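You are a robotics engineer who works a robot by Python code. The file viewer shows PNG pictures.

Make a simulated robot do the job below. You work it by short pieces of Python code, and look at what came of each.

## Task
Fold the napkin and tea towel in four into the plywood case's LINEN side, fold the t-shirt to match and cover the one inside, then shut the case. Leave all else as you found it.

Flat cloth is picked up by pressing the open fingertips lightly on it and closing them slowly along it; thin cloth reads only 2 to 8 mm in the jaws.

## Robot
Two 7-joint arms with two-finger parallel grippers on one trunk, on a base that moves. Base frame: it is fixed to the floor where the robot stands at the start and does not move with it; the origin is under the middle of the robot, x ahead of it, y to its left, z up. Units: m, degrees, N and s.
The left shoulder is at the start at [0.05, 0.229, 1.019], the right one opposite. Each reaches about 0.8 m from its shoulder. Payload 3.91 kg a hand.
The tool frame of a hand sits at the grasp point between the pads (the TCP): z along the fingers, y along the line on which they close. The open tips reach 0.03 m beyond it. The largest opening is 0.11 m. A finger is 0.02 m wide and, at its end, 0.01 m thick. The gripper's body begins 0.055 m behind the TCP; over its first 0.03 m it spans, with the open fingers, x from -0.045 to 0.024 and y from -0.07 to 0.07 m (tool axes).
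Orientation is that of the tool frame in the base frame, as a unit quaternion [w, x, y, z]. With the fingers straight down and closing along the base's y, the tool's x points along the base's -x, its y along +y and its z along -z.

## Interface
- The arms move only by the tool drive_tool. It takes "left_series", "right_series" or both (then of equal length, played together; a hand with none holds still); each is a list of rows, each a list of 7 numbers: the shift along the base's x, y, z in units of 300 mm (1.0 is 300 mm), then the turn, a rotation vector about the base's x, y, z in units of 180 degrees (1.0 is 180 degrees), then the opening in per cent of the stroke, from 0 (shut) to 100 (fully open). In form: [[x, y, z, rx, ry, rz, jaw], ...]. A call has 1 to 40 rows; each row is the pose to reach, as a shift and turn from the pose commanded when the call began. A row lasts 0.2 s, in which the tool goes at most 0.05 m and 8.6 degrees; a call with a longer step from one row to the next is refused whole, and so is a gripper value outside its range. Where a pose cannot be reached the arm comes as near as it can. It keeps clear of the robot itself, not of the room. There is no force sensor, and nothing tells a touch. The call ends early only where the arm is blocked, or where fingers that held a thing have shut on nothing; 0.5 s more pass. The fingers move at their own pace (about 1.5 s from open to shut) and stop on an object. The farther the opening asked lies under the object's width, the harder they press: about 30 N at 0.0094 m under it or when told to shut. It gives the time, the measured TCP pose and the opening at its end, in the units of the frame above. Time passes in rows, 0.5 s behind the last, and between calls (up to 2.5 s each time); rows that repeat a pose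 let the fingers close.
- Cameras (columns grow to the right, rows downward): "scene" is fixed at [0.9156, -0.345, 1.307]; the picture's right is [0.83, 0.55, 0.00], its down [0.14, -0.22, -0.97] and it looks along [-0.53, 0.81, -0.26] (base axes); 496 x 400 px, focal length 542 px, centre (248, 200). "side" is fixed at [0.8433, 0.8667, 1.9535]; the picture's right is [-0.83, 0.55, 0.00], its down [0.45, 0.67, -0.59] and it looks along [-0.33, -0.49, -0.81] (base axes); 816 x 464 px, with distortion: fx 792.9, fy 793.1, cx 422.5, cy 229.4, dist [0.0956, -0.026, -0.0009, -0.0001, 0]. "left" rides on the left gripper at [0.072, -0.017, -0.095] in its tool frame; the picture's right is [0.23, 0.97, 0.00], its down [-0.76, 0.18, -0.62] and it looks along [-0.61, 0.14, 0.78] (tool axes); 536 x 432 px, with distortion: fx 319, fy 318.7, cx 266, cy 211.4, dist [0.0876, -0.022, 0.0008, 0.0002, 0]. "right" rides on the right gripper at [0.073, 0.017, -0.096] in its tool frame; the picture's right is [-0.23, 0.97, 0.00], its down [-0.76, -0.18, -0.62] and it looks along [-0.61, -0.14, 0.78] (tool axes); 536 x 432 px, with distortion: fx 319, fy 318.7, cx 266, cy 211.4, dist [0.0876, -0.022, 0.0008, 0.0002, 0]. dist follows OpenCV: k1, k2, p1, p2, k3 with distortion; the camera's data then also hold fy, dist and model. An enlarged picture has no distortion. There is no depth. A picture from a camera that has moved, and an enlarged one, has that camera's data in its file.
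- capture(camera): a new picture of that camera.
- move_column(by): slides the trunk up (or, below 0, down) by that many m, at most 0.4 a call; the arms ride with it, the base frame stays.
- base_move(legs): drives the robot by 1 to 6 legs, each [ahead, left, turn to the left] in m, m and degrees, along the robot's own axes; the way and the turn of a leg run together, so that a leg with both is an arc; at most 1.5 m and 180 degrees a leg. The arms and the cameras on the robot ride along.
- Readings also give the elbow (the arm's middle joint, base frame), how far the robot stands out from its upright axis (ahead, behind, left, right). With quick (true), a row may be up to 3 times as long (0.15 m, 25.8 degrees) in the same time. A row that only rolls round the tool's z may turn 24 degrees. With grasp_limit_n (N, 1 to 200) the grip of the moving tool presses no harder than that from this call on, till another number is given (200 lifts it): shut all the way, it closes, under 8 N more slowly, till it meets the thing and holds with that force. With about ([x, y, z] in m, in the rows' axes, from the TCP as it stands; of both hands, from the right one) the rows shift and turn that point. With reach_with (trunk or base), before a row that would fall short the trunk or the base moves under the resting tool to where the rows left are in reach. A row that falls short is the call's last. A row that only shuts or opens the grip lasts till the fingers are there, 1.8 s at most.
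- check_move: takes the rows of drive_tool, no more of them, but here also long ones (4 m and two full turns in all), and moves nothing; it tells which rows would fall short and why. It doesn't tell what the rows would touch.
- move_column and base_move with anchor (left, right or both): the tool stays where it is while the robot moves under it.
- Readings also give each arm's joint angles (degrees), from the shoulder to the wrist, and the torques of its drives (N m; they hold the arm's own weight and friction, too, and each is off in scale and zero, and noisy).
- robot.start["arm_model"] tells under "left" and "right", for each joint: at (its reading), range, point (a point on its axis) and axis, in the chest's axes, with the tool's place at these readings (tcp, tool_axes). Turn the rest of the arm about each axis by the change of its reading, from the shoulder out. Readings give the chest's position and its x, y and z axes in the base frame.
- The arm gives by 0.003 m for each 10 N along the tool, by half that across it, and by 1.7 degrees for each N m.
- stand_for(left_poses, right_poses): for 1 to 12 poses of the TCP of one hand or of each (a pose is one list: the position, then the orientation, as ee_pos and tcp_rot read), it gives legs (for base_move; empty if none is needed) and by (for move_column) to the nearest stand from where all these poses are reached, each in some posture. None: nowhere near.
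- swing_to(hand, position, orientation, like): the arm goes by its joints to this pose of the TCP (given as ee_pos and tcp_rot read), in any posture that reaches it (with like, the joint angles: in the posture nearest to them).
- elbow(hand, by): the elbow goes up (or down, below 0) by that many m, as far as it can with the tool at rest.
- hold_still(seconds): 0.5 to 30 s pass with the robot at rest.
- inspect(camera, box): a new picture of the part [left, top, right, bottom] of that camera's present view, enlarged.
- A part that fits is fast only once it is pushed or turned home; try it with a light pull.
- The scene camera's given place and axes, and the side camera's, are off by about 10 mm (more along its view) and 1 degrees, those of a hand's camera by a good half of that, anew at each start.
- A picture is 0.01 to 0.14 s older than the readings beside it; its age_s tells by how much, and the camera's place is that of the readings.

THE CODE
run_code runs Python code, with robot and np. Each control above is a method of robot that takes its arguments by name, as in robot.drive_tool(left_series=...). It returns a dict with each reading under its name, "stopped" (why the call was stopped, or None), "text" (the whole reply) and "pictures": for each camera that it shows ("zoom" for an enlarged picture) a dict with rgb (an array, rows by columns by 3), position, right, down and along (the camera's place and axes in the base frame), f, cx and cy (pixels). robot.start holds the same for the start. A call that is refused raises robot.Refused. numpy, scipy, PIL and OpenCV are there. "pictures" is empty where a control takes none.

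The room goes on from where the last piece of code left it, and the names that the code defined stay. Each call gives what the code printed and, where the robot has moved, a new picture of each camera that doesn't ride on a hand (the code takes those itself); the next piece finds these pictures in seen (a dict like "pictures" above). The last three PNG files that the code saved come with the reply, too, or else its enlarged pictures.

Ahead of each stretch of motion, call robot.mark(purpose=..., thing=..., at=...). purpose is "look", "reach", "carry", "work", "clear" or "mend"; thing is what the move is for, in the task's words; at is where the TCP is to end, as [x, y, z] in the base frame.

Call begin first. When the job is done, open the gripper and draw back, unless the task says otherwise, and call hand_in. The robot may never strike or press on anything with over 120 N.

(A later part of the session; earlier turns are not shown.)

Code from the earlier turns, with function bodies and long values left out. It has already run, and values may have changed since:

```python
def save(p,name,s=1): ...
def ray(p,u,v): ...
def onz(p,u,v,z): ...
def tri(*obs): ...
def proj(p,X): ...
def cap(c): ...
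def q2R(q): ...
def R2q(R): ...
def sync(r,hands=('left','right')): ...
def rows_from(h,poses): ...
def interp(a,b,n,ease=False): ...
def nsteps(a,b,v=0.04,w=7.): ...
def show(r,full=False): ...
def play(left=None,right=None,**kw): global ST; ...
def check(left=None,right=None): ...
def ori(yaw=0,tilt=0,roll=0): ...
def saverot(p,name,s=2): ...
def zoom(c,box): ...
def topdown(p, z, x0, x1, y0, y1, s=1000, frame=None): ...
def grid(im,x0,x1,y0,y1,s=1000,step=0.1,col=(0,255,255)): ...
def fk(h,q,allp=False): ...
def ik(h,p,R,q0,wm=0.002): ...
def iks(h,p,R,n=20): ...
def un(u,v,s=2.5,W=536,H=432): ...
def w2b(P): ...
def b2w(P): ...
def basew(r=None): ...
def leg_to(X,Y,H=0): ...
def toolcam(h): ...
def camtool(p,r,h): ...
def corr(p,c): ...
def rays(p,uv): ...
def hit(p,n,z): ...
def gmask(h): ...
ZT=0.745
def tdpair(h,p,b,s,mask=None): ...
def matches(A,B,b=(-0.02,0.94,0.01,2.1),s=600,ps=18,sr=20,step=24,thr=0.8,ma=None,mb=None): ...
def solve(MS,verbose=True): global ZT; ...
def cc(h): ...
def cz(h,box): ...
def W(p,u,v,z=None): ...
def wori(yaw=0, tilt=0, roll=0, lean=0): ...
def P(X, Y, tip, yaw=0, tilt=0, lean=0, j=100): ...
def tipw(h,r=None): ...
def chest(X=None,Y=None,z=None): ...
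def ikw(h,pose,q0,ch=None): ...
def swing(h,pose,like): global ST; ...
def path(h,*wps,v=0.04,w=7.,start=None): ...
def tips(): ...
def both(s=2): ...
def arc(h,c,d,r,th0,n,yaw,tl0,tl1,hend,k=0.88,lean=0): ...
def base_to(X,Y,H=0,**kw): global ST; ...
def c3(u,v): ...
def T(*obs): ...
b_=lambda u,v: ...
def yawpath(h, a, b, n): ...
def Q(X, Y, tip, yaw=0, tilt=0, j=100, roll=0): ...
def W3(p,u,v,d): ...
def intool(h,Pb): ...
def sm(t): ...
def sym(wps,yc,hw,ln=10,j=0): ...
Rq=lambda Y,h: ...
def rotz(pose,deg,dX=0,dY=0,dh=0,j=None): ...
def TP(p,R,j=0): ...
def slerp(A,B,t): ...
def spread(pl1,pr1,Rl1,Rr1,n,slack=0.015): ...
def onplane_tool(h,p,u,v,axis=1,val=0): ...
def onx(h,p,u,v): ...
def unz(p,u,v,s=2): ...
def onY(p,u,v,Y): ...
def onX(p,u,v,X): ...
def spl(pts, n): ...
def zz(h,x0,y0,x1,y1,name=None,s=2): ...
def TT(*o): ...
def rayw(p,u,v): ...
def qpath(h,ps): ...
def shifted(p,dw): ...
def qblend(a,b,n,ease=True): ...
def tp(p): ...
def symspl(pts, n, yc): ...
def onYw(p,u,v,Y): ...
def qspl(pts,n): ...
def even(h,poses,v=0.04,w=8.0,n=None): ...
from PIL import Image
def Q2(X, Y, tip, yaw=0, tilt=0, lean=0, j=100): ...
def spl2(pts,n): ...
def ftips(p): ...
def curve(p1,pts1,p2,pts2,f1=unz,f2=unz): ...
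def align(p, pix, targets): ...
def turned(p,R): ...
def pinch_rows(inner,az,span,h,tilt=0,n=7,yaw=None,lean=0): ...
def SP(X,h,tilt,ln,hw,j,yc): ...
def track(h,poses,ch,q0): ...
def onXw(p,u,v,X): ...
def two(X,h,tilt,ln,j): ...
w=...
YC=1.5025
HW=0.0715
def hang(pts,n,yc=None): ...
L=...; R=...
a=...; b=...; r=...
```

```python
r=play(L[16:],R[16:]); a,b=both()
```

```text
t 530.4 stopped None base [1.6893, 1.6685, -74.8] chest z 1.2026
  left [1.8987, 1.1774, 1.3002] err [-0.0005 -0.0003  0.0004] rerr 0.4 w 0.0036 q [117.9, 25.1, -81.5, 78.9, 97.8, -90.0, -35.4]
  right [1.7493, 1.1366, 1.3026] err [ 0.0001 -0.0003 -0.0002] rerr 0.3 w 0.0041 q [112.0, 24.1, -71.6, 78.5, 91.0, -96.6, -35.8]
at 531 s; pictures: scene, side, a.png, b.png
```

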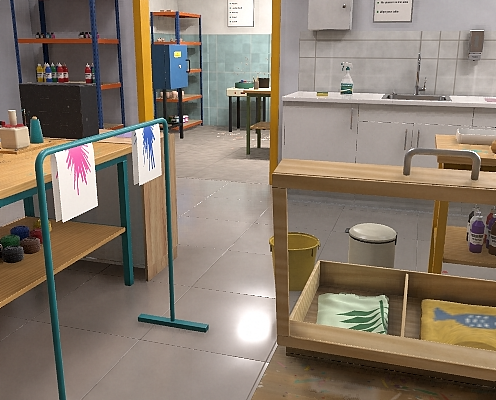

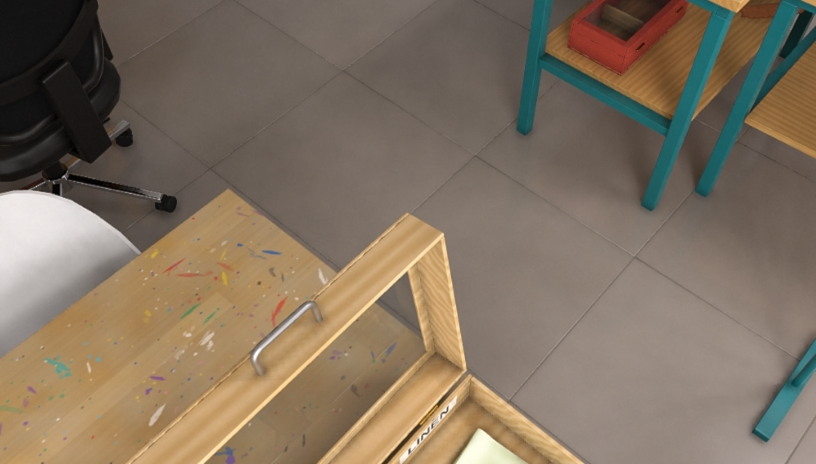

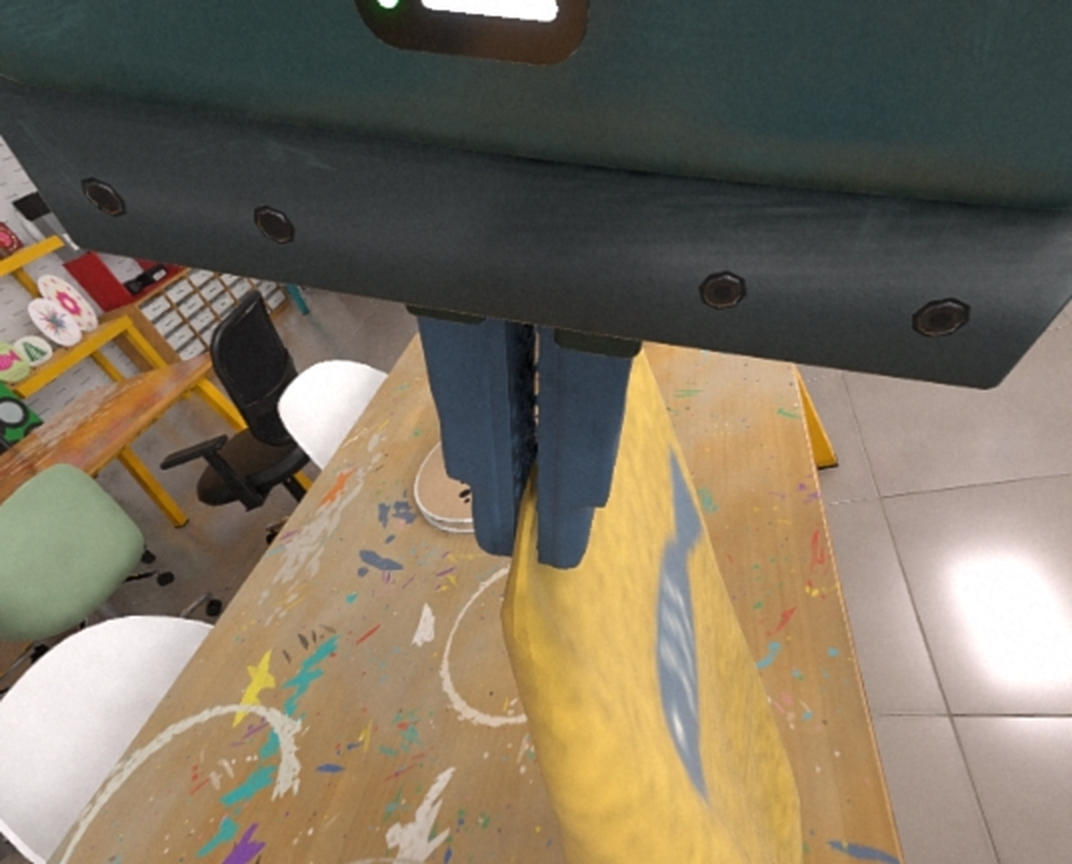

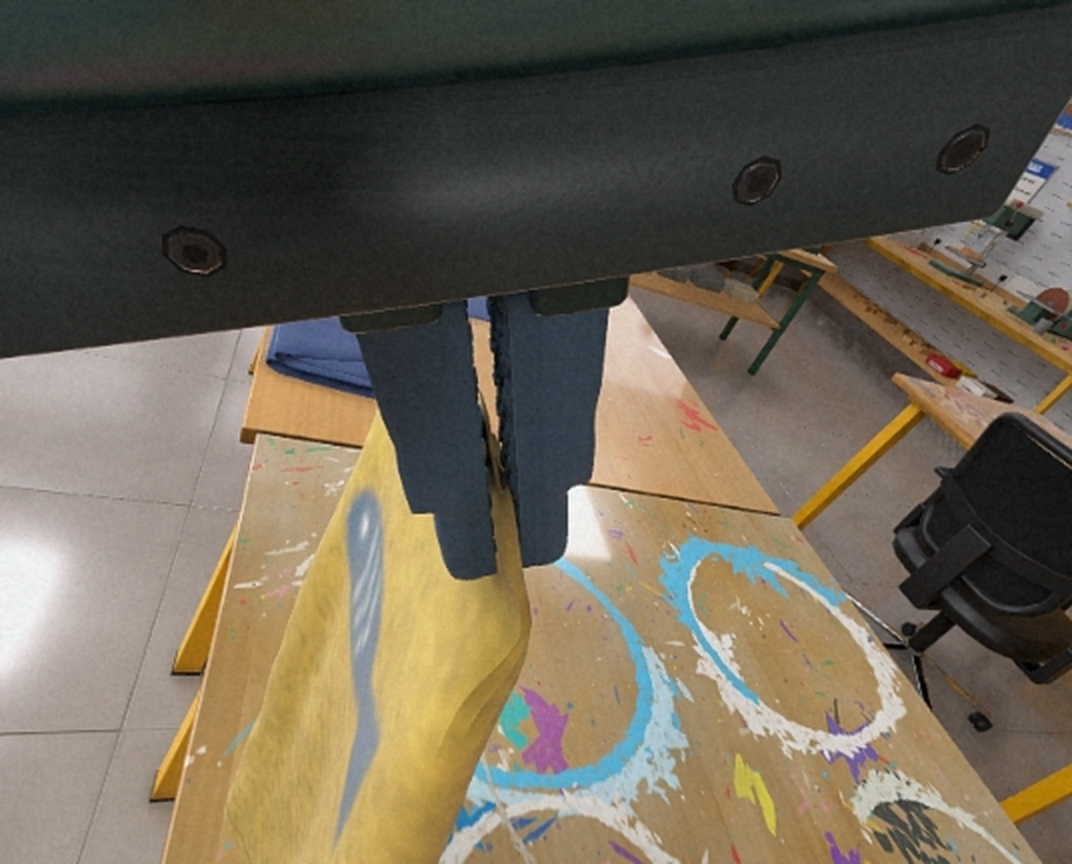

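```python
robot.mark(purpose='carry',thing='t-shirt',at=P(0.24,0.305,0.525,90,25,12)[0].tolist())
r=base_to(-0.305,0.38,0); tips()
a,b=both(); S1=zoom('scene',[296,0,496,400]); save(S1,'c.png',2) if False else Image.fromarray(S1['rgb']).resize((S1['rgb'].shape[1]*2,S1['rgb'].shape[0]*2),Image.LANCZOS).save('c.png')
```

```text
base [-0.3048  0.3778  0.2   ] None []
tips L [0.2408 0.4469 0.5222] R [0.2412 0.3042 0.5245] torq [12.27, -0.11, 4.15, -2.47, -0.32, 0.25, 0.04] [9.87, 0.0, 8.13, -1.76, -0.28, 0.44, 0.07]
at 541 s; pictures: scene, side, a.png, b.png, c.png
```

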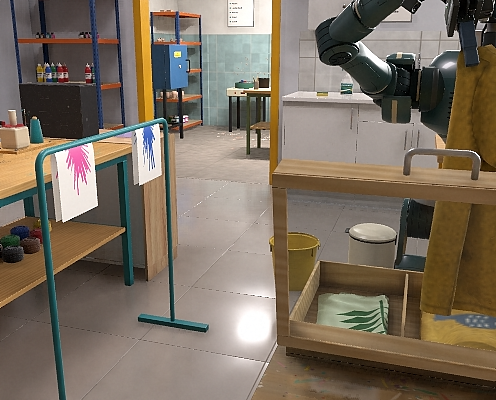

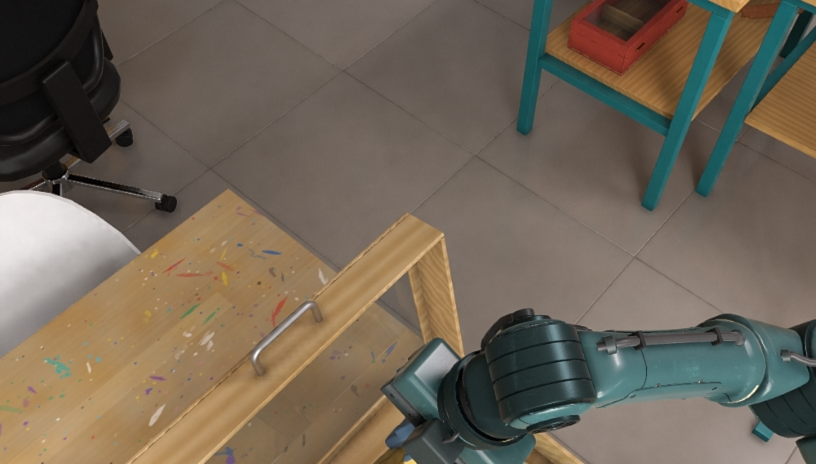

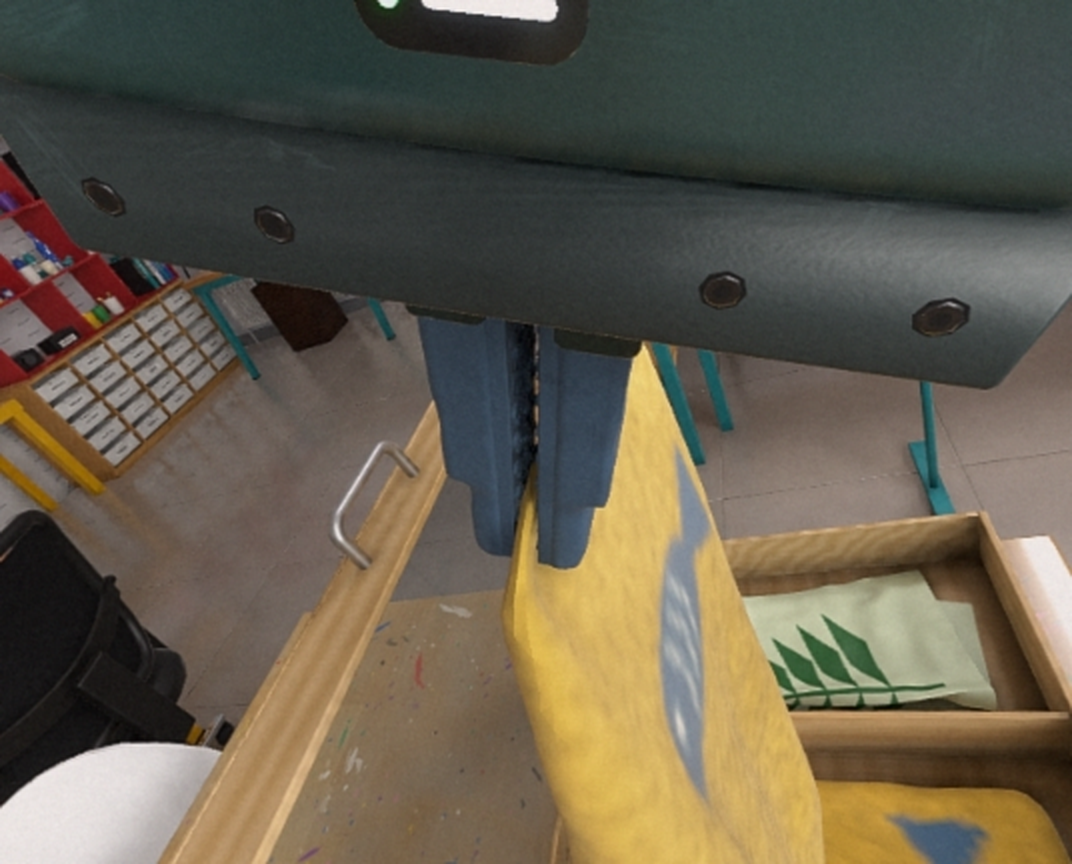

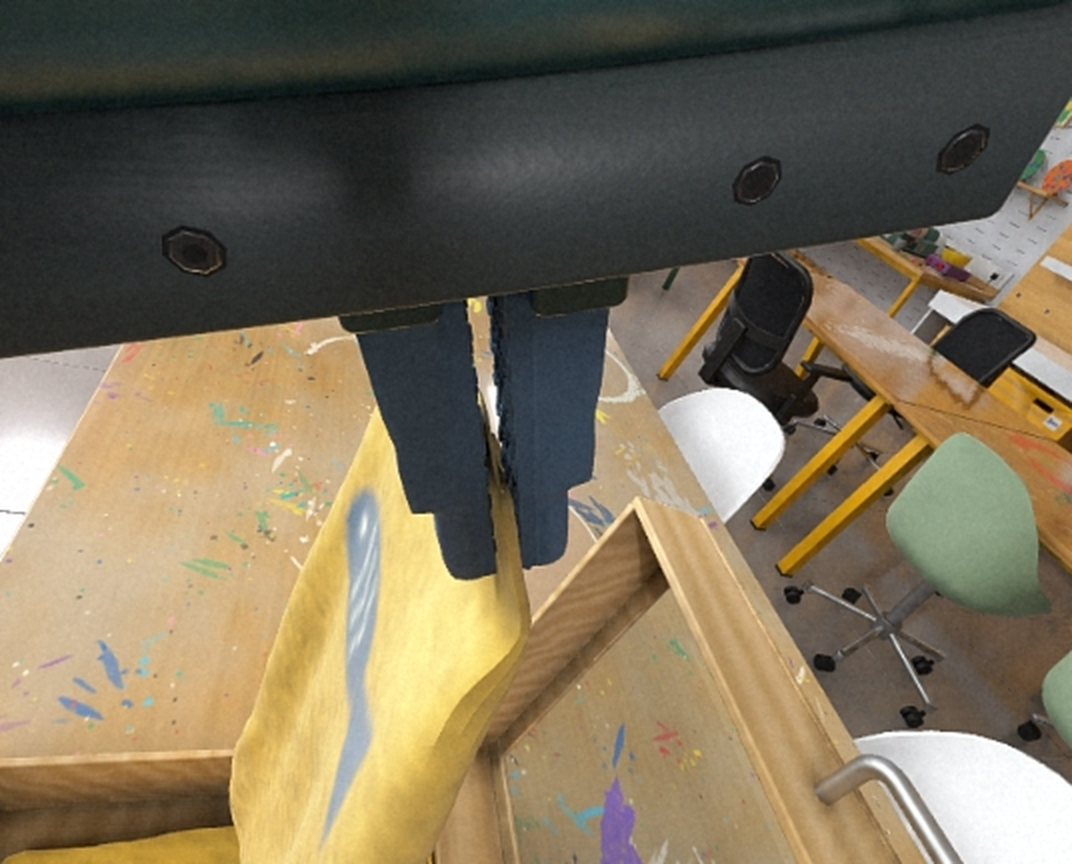

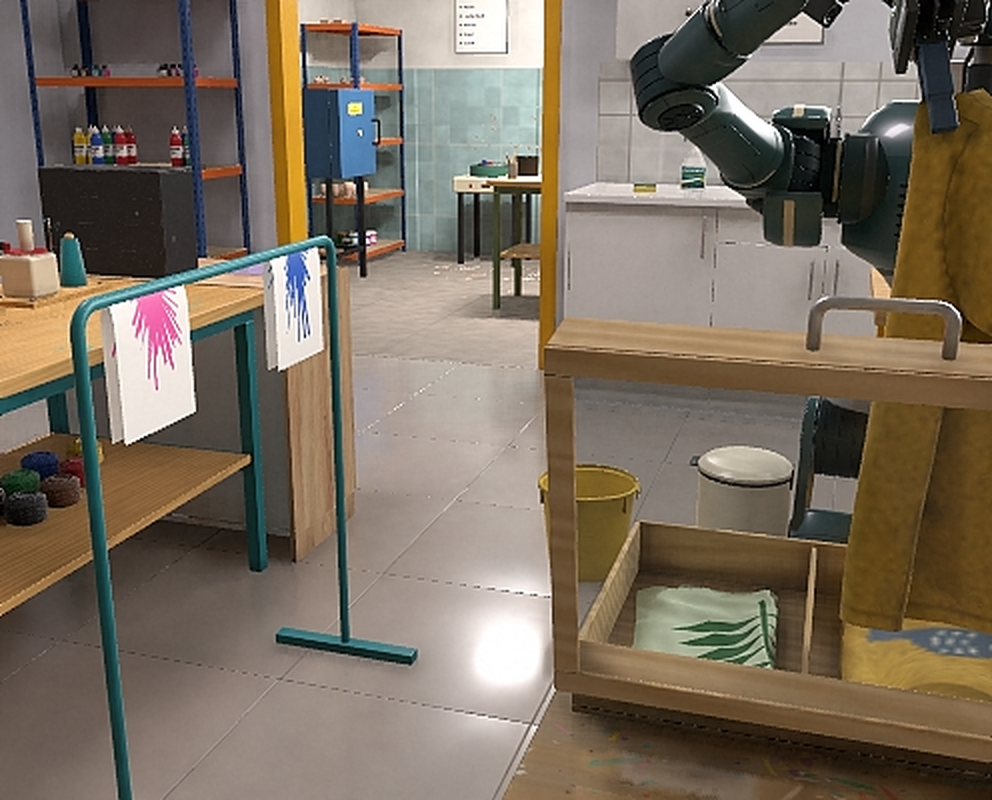

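```python
def sv(p,name,s=2): Image.fromarray(p['rgb']).resize((int(p['rgb'].shape[1]*s),int(p['rgb'].shape[0]*s)),Image.LANCZOS).save(name)
S2=zoom('scene',[336,230,496,359]); sv(S2,'a.png'); S3=zoom('scene',[330,30,496,164]); sv(S3,'b.png')
print(S2['rgb'].shape, b2w(np.array(S2['position'])))
Z1=zz('left',700,490,1071,863,'c.png')
```

```text
(400, 496, 3) [1.2391 0.2318 1.307 ]
at 541 s; pictures: a.png, b.png, c.png
```

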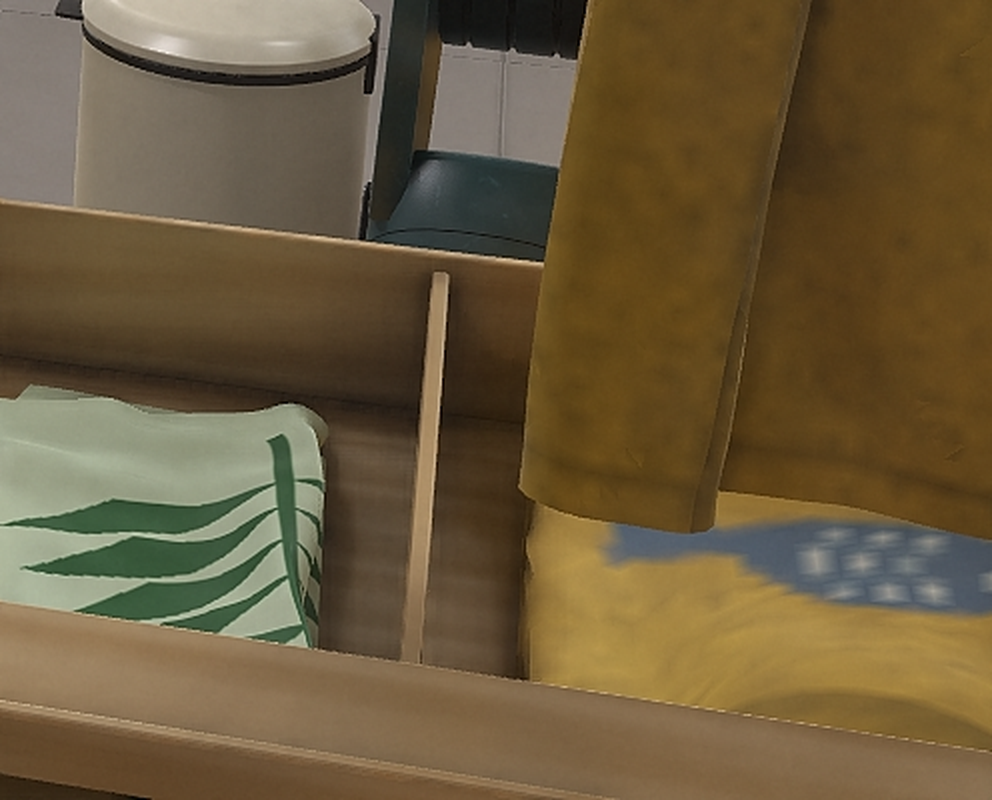

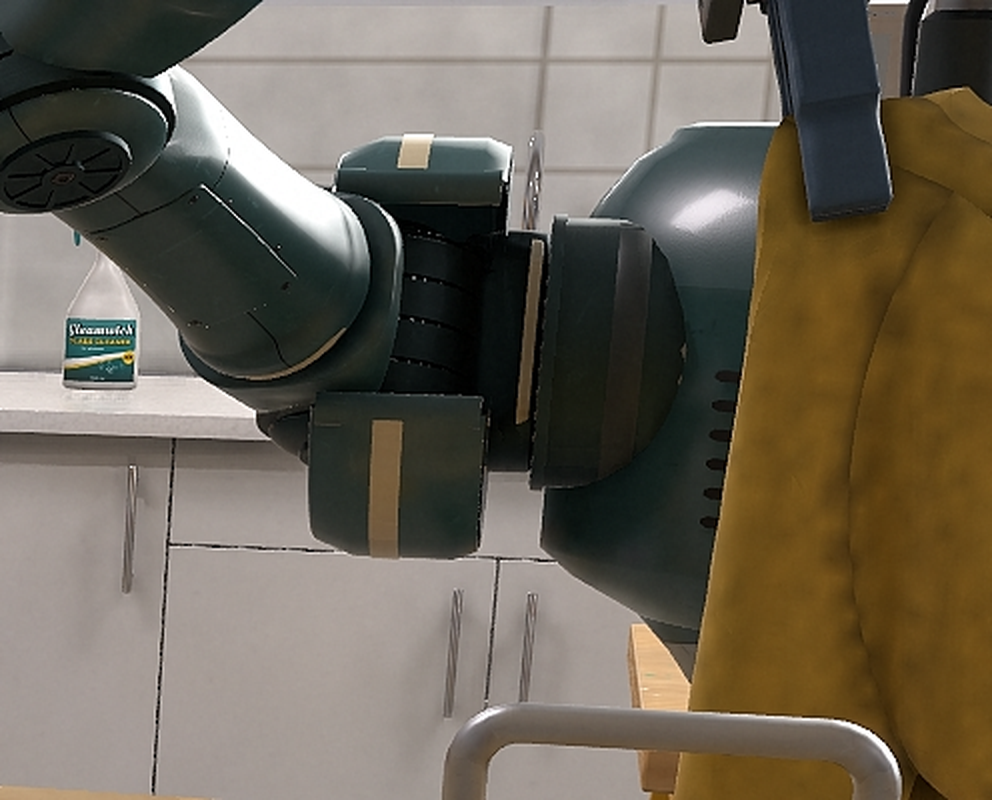

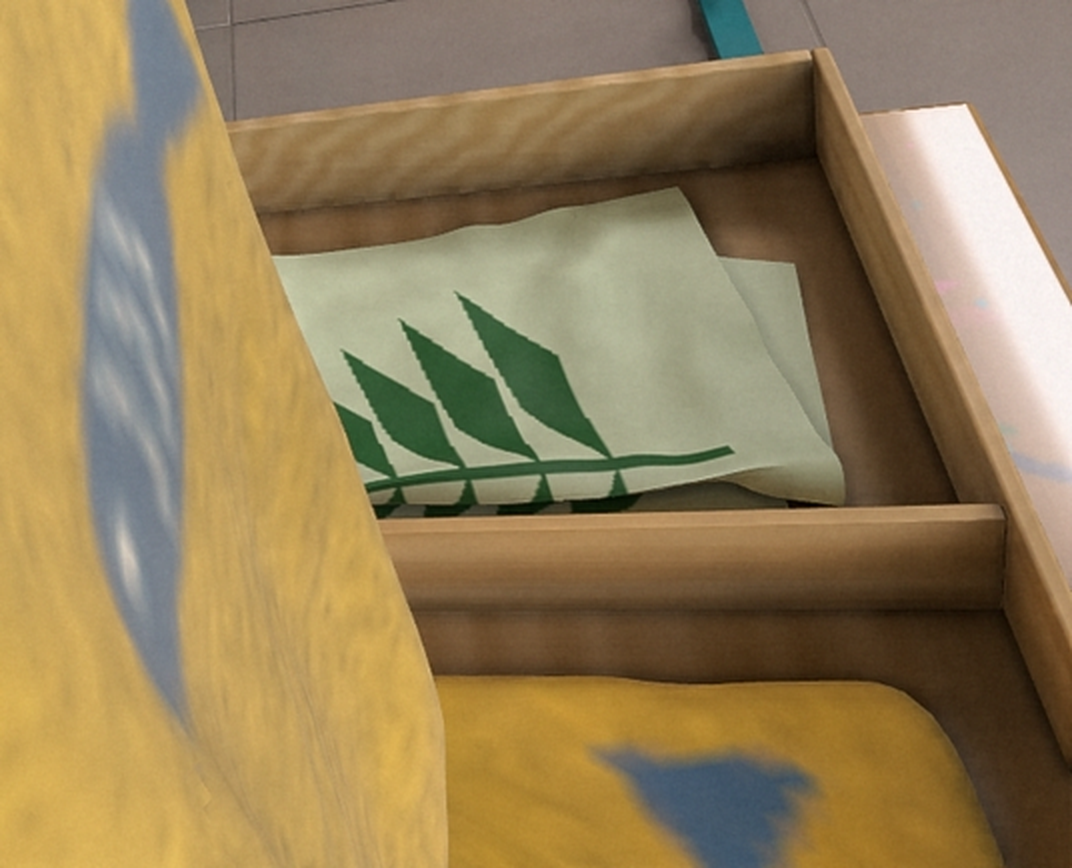

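```python
def uv2(u,v): return ((u+0.5)/2-0.5,(v+0.5)/2-0.5)
print('fingertip',onXw(S3,*uv2(850,213),0.247),tipw('right'))
print('hem right',onXw(S2,*uv2(520,487),0.26),'seam',onXw(S2,*uv2(712,528),0.29),'hem body',onXw(S2,*uv2(850,507),0.245))
print('strip edge',onXw(S3,*uv2(762,180),0.245),onXw(S3,*uv2(680,790),0.25),onXw(S2,*uv2(585,5),0.255))
print('sample right edge',W(S2,*uv2(528,560),ZT+0.035),W(S2,*uv2(527,675),ZT+0.035),'divider',W(S2,*uv2(440,275),ZT+0.075),W(S2,*uv2(411,660),ZT+0.075))
print('L cam: sample',[np.round(W(Z1,*unz(Z1,u,v),ZT+0.02),3) for u,v in [(450,677),(700,683),(890,685),(960,780),(997,860)]],'divider',[np.round(W(Z1,*unz(Z1,u,v),ZT+0.062),3) for u,v in [(400,533),(1000,520)]])
print('R cam: sample',[np.round(W(b,*un(u,v,2),ZT+0.02),3) for u,v in [(10,855),(120,842),(230,827)]],'wall',[np.round(W(b,*un(u,v,2),ZT+0.065),3) for u,v in [(5,766),(230,758)]])
```

```text
fingertip [0.247  0.294  0.5371] [0.2412 0.3042 0.5245]
hem right [0.26   0.2463 0.0966] seam [0.29   0.2991 0.1061] hem body [0.245  0.3397 0.0976]
strip edge [0.245  0.2704 0.5458] [0.25   0.264  0.3735] [0.255  0.2523 0.2484]
sample right edge [0.1827 0.252  0.7862] [0.2603 0.2533 0.7862] divider [0.0449 0.2154 0.8262] [0.337  0.2201 0.8262]
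L cam: sample [array([0.231, 0.257, 0.771]), array([0.152, 0.256, 0.771]), array([0.096, 0.254, 0.771]), array([0.086, 0.283, 0.771]), array([0.083, 0.306, 0.771])] divider [array([0.239, 0.225, 0.813]), array([0.057, 0.221, 0.813])]
R cam: sample [array([0.087, 0.461, 0.771]), array([0.15 , 0.463, 0.771]), array([0.222, 0.468, 0.771])] wall [array([0.072, 0.499, 0.816]), array([0.211, 0.498, 0.816])]
at 541 s; pictures: none, as the robot has not moved
```

```python
def hang(pts,n):
    L=spl([(X,yc+HW,h-0.003,-90,t,-12,j) for X,yc,h,t,j in pts],n); R=spl([(X,yc-HW,h,90,t,12,j) for X,yc,h,t,j in pts],n)
    return L,R
L0_,R0_=hang([(0.241,0.3755,0.5245,25,0),(0.295,0.371,0.512,25,0),(0.315,0.369,0.49,25,0),(0.315,0.369,0.475,25,0)],9)
L1_,R1_=hang([(0.315,0.369,0.475,25,0),(0.305,0.369,0.464,25,0),(0.268,0.368,0.45,24,0),(0.215,0.366,0.40,22,0)],10)
L2_,R2_=hang([(0.215,0.366,0.40,22,0),(0.14,0.363,0.325,20,0),(0.072,0.361,0.257,15,0)],11)
L3_,R3_=hang([(0.072,0.361,0.257,15,0),(0.085,0.361,0.243,10,0),(0.185,0.361,0.175,3,0),(0.25,0.361,0.10,0,0),(0.274,0.361,0.055,0,0)],16)
r=check(L0_+L1_+L2_,R0_+R1_+R2_); r2=check(L0_[-1:]+L1_[-1:]+L2_+L3_,R0_[-1:]+R1_[-1:]+R2_+R3_)
print(qpath('left',L0_),qpath('left',L0_+L1_+L2_+L3_))
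robot.mark(purpose='work',thing='t-shirt (halve it onto the one in the case)',at=R3_[-1][0].tolist())
if 'every row' in r['text'] and 'every row' in r2['text']:
    r=play(L0_+[L0_[-1]]+L1_,R0_+[R0_[-1]]+R1_)
    a,b=both(); S2=zoom('scene',[336,230,496,359]); sv(S2,'c.png')
```

```text
every row is in reach
every row is in reach
[112.  18. -86.  64.  94. -83. -45.] [ 66.  10. -79.  48.  78. -72. -55.]
t 545.8 stopped None base [0.6518, 1.1833, -74.6] chest z 1.2022
  left [0.849, 0.7097, 1.175] err [ 0.0003  0.0002 -0.0004] rerr 0.5 w 0.0036 q [107.9, 30.7, -86.6, 96.9, 91.9, -81.0, -24.5]
  right [0.6985, 0.6695, 1.1781] err [-0.0002  0.0008 -0.0003] rerr 0.2 w 0.0041 q [99.9, 33.8, -75.6, 98.8, 86.6, -88.3, -26.4]
at 547 s; pictures: scene, side, a.png, b.png, c.png
```

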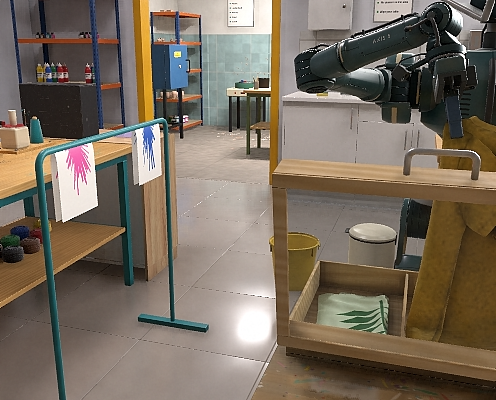

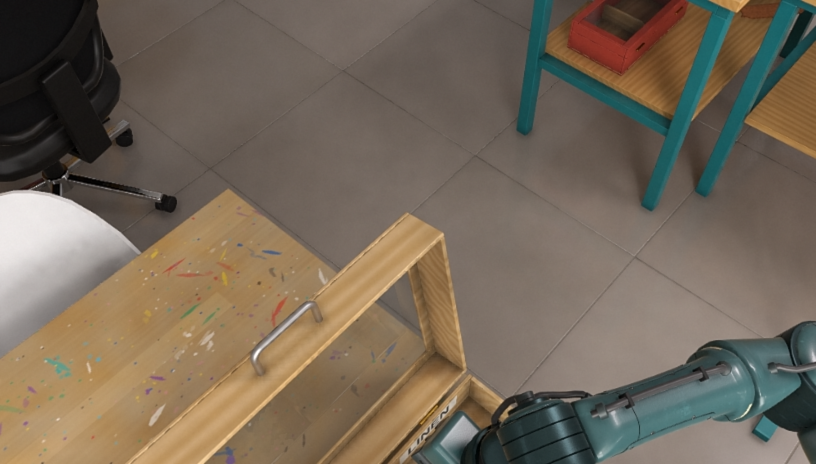

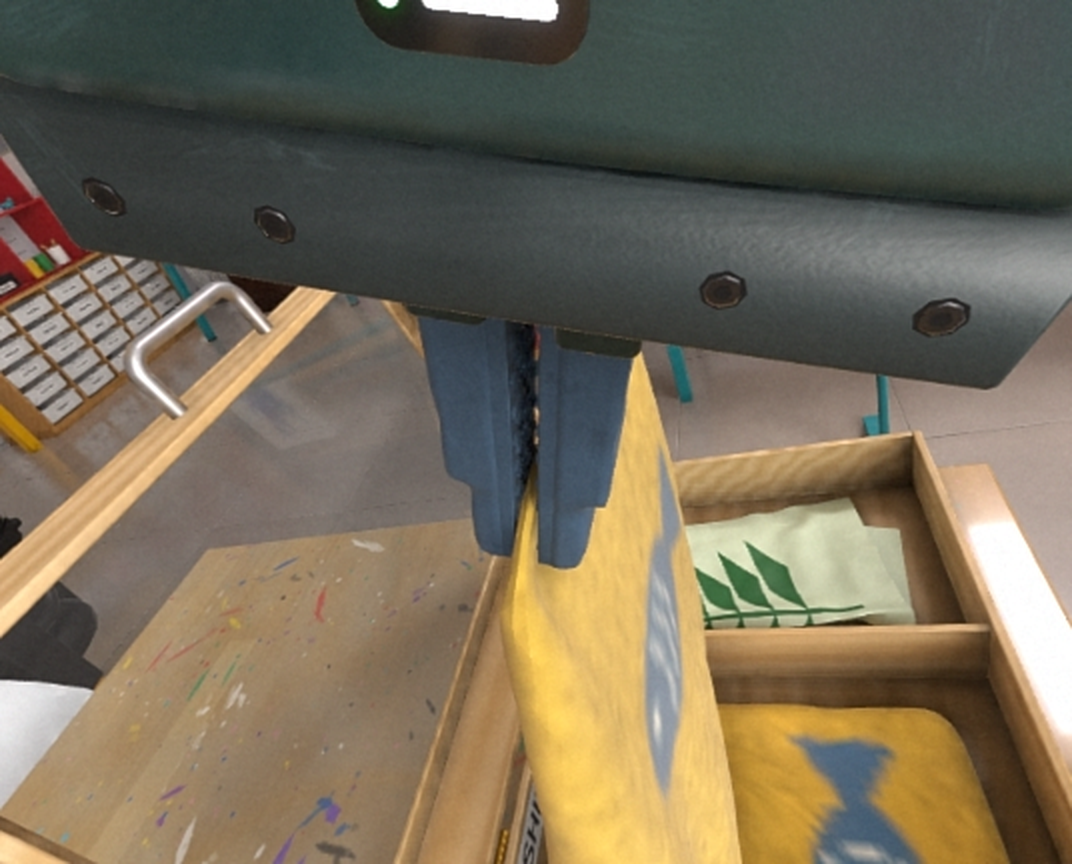

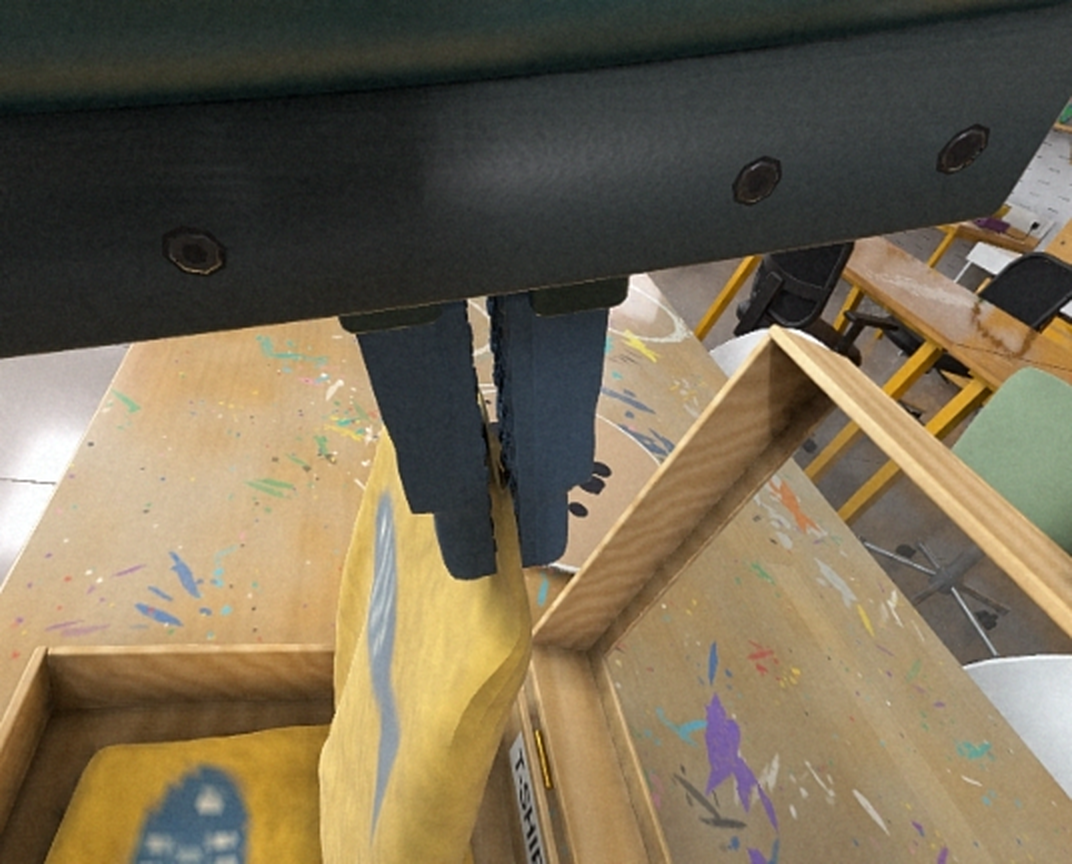

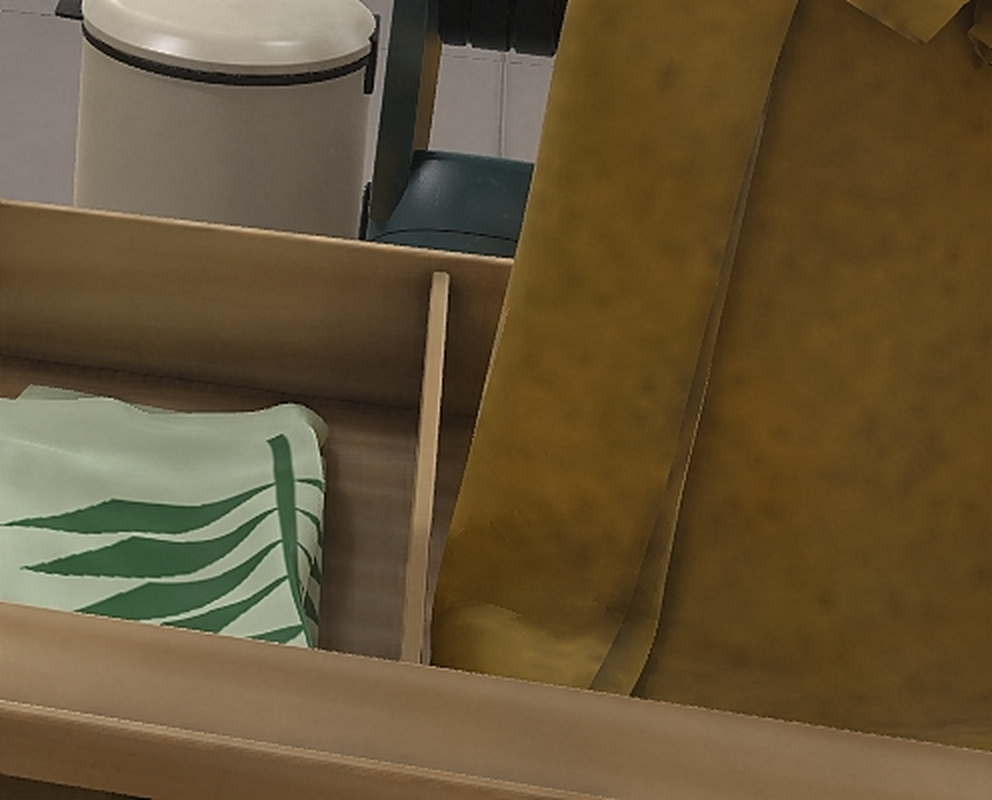

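```python
L2_,R2_=hang([(0.215,0.366,0.40,22,0),(0.14,0.368,0.327,22,0),(0.075,0.368,0.265,22,0)],11)
r=check(L2_,R2_)
if 'every row' in r['text']:
    r=play(L2_,R2_)
    a,b=both(); S2=zoom('scene',[336,230,496,359]); sv(S2,'c.png')
```

```text
every row is in reach
t 549.6 stopped None base [0.6518, 1.1833, -74.6] chest z 1.2021
  left [0.8138, 0.8459, 1.0403] err [-0.0001  0.0008 -0.0001] rerr 0.3 w 0.0036 q [98.1, 38.5, -95.5, 133.5, 71.4, -75.5, 6.1]
  right [0.6639, 0.8049, 1.0438] err [0.     0.0006 0.0004] rerr 0.2 w 0.0041 q [87.3, 43.2, -84.0, 135.3, 69.7, -82.9, 0.5]
at 550 s; pictures: scene, side, a.png, b.png, c.png
```

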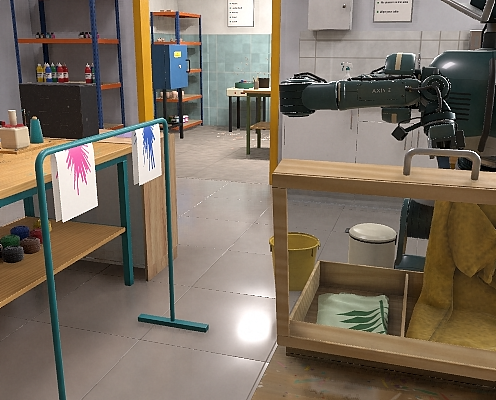

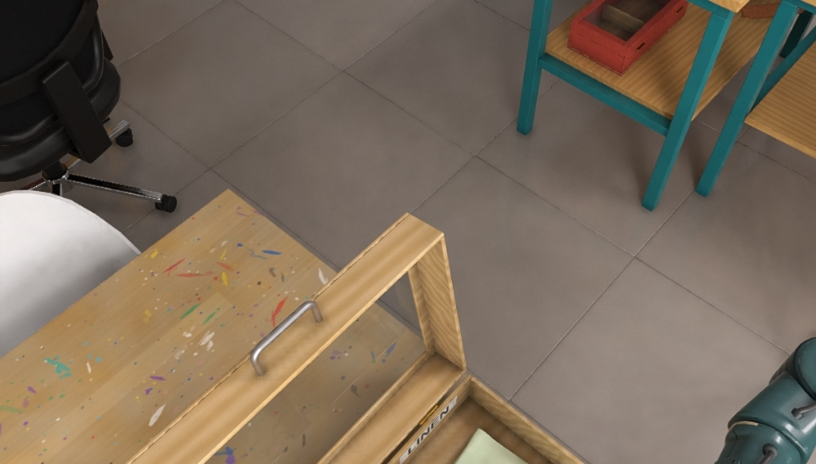

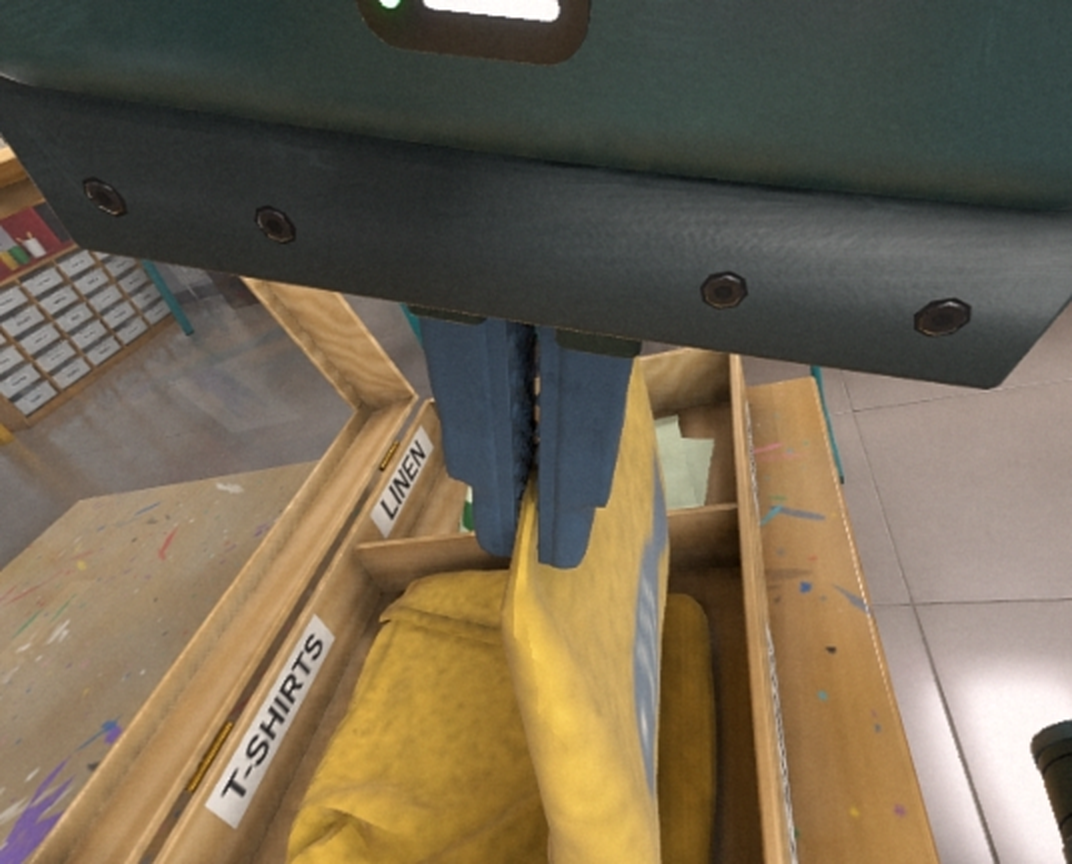

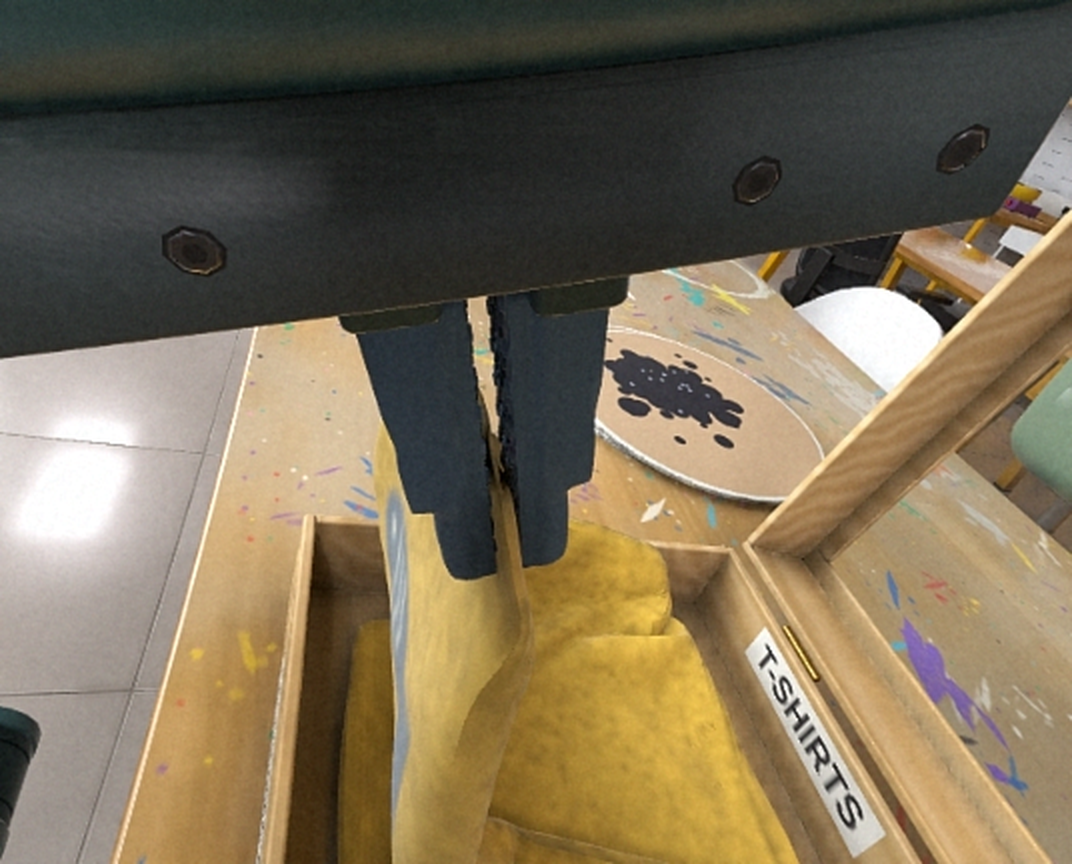

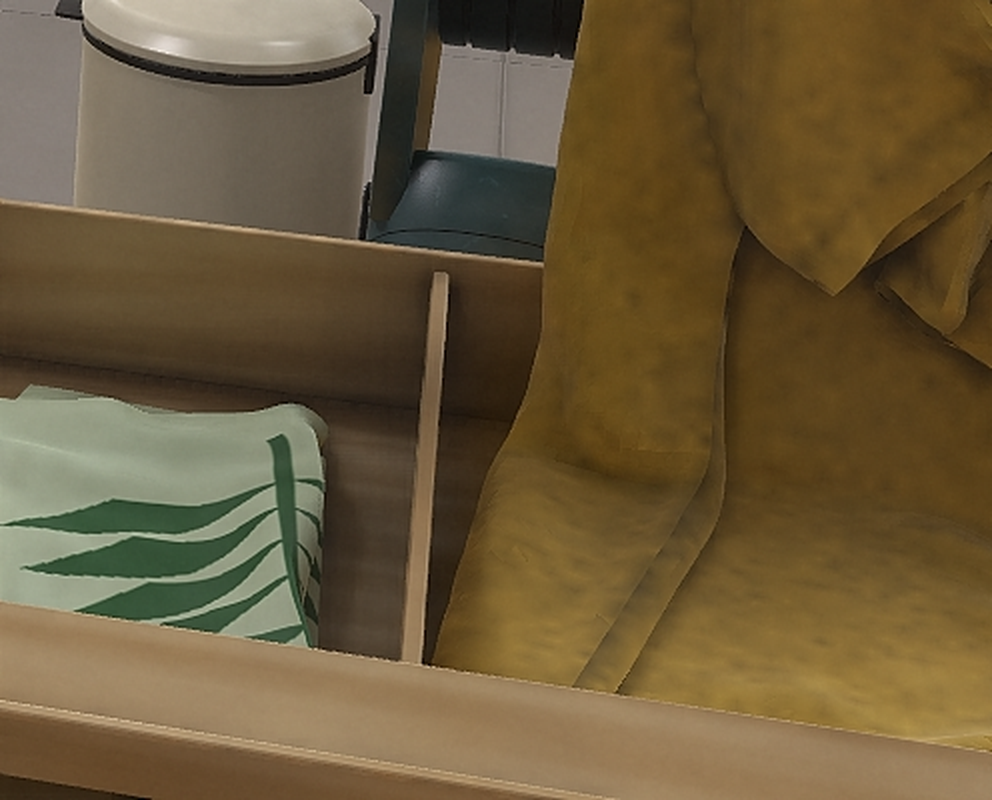

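```python
Z1=zz('left',240,540,640,863,'a.png'); Z2=zz('right',470,490,790,748,'b.png')
Image.fromarray(np.hstack([topdown(p,ZT+0.035,0.0,0.42,0.18,0.56,1400,frame=w2b) for p in (a,b)])).save('c.png')
```

```text
at 550 s; pictures: a.png, b.png, c.png
```

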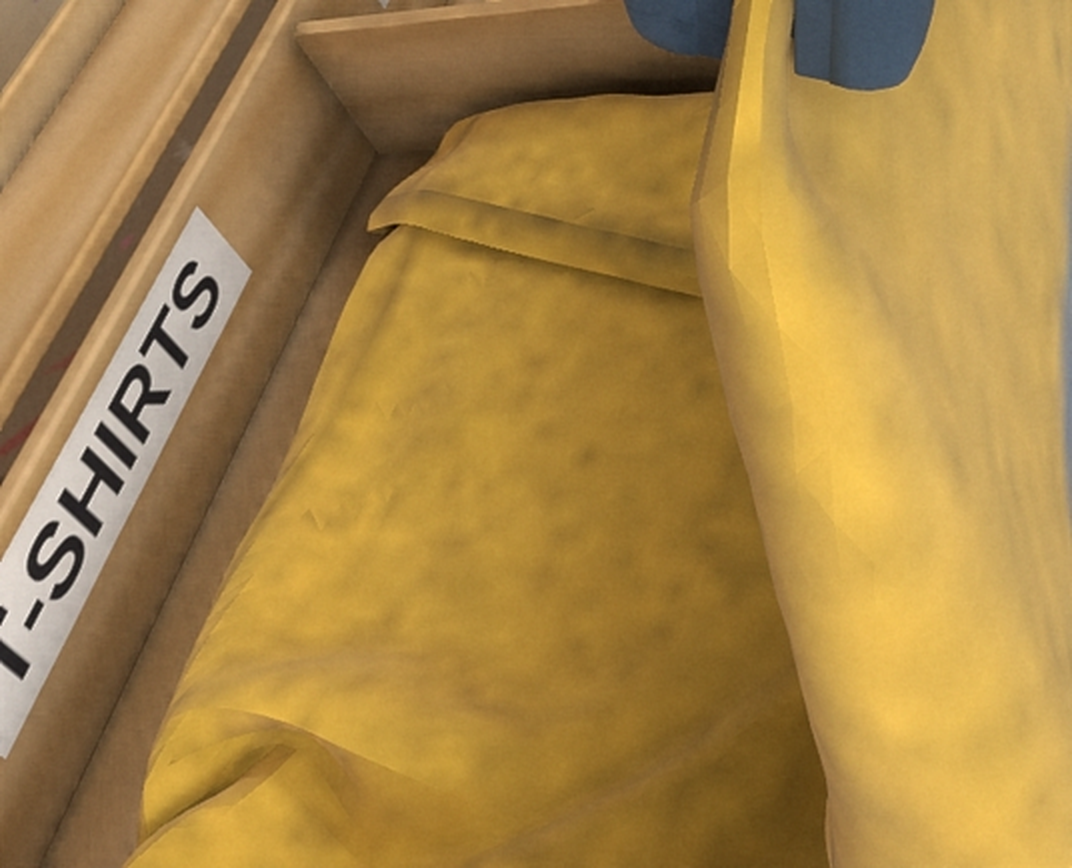

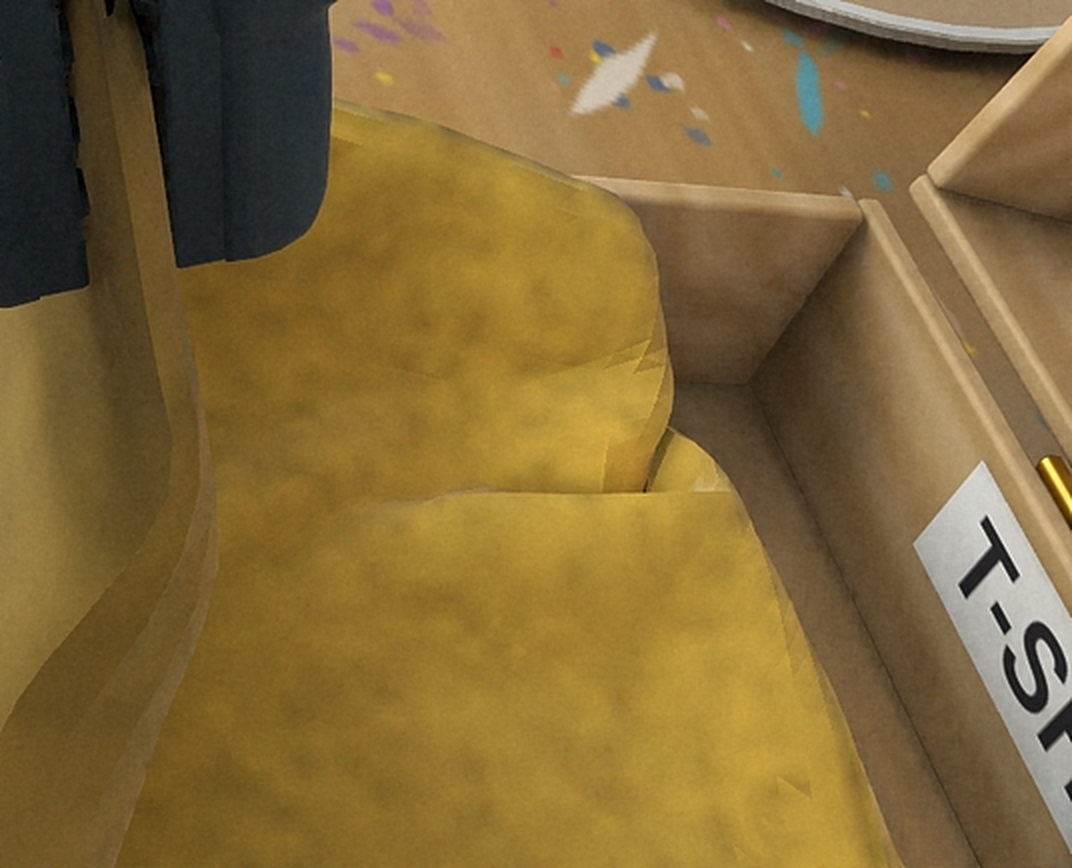

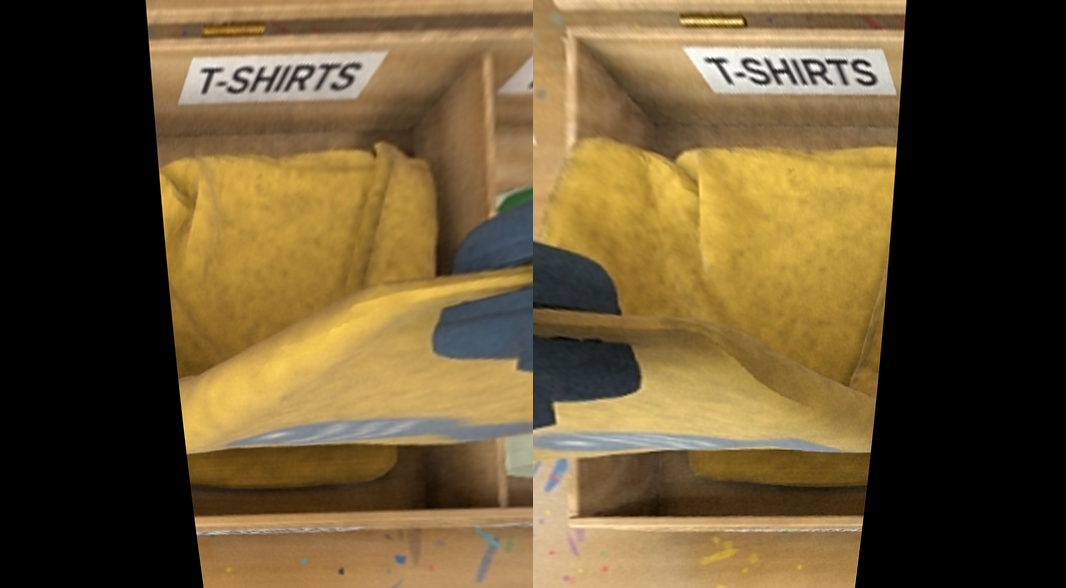

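```python
L,R=hang([(0.075,0.368,0.265,22,0),(0.15,0.368,0.36,24,0),(0.22,0.37,0.45,25,0),(0.235,0.372,0.54,27,0)],15)
robot.mark(purpose='mend',thing='t-shirt',at=R[-1][0].tolist())
r=check(L,R)
if 'every row' in r['text']:
    r=play(L,R)
    a,b=both(); S2=zoom('scene',[336,230,496,359]); sv(S2,'c.png')
```

```text
every row is in reach
t 553.8 stopped None base [0.6518, 1.1833, -74.6] chest z 1.2025
  left [0.8593, 0.694, 1.3146] err [0.0002 0.     0.0003] rerr 0.3 w 0.0036 q [119.2, 24.6, -80.6, 79.3, 97.1, -90.9, -34.7]
  right [0.7092, 0.6539, 1.3179] err [0.0001 0.0007 0.0006] rerr 0.2 w 0.0041 q [113.0, 24.9, -70.2, 80.1, 90.3, -97.4, -34.8]
at 555 s; pictures: scene, side, a.png, b.png, c.png
```

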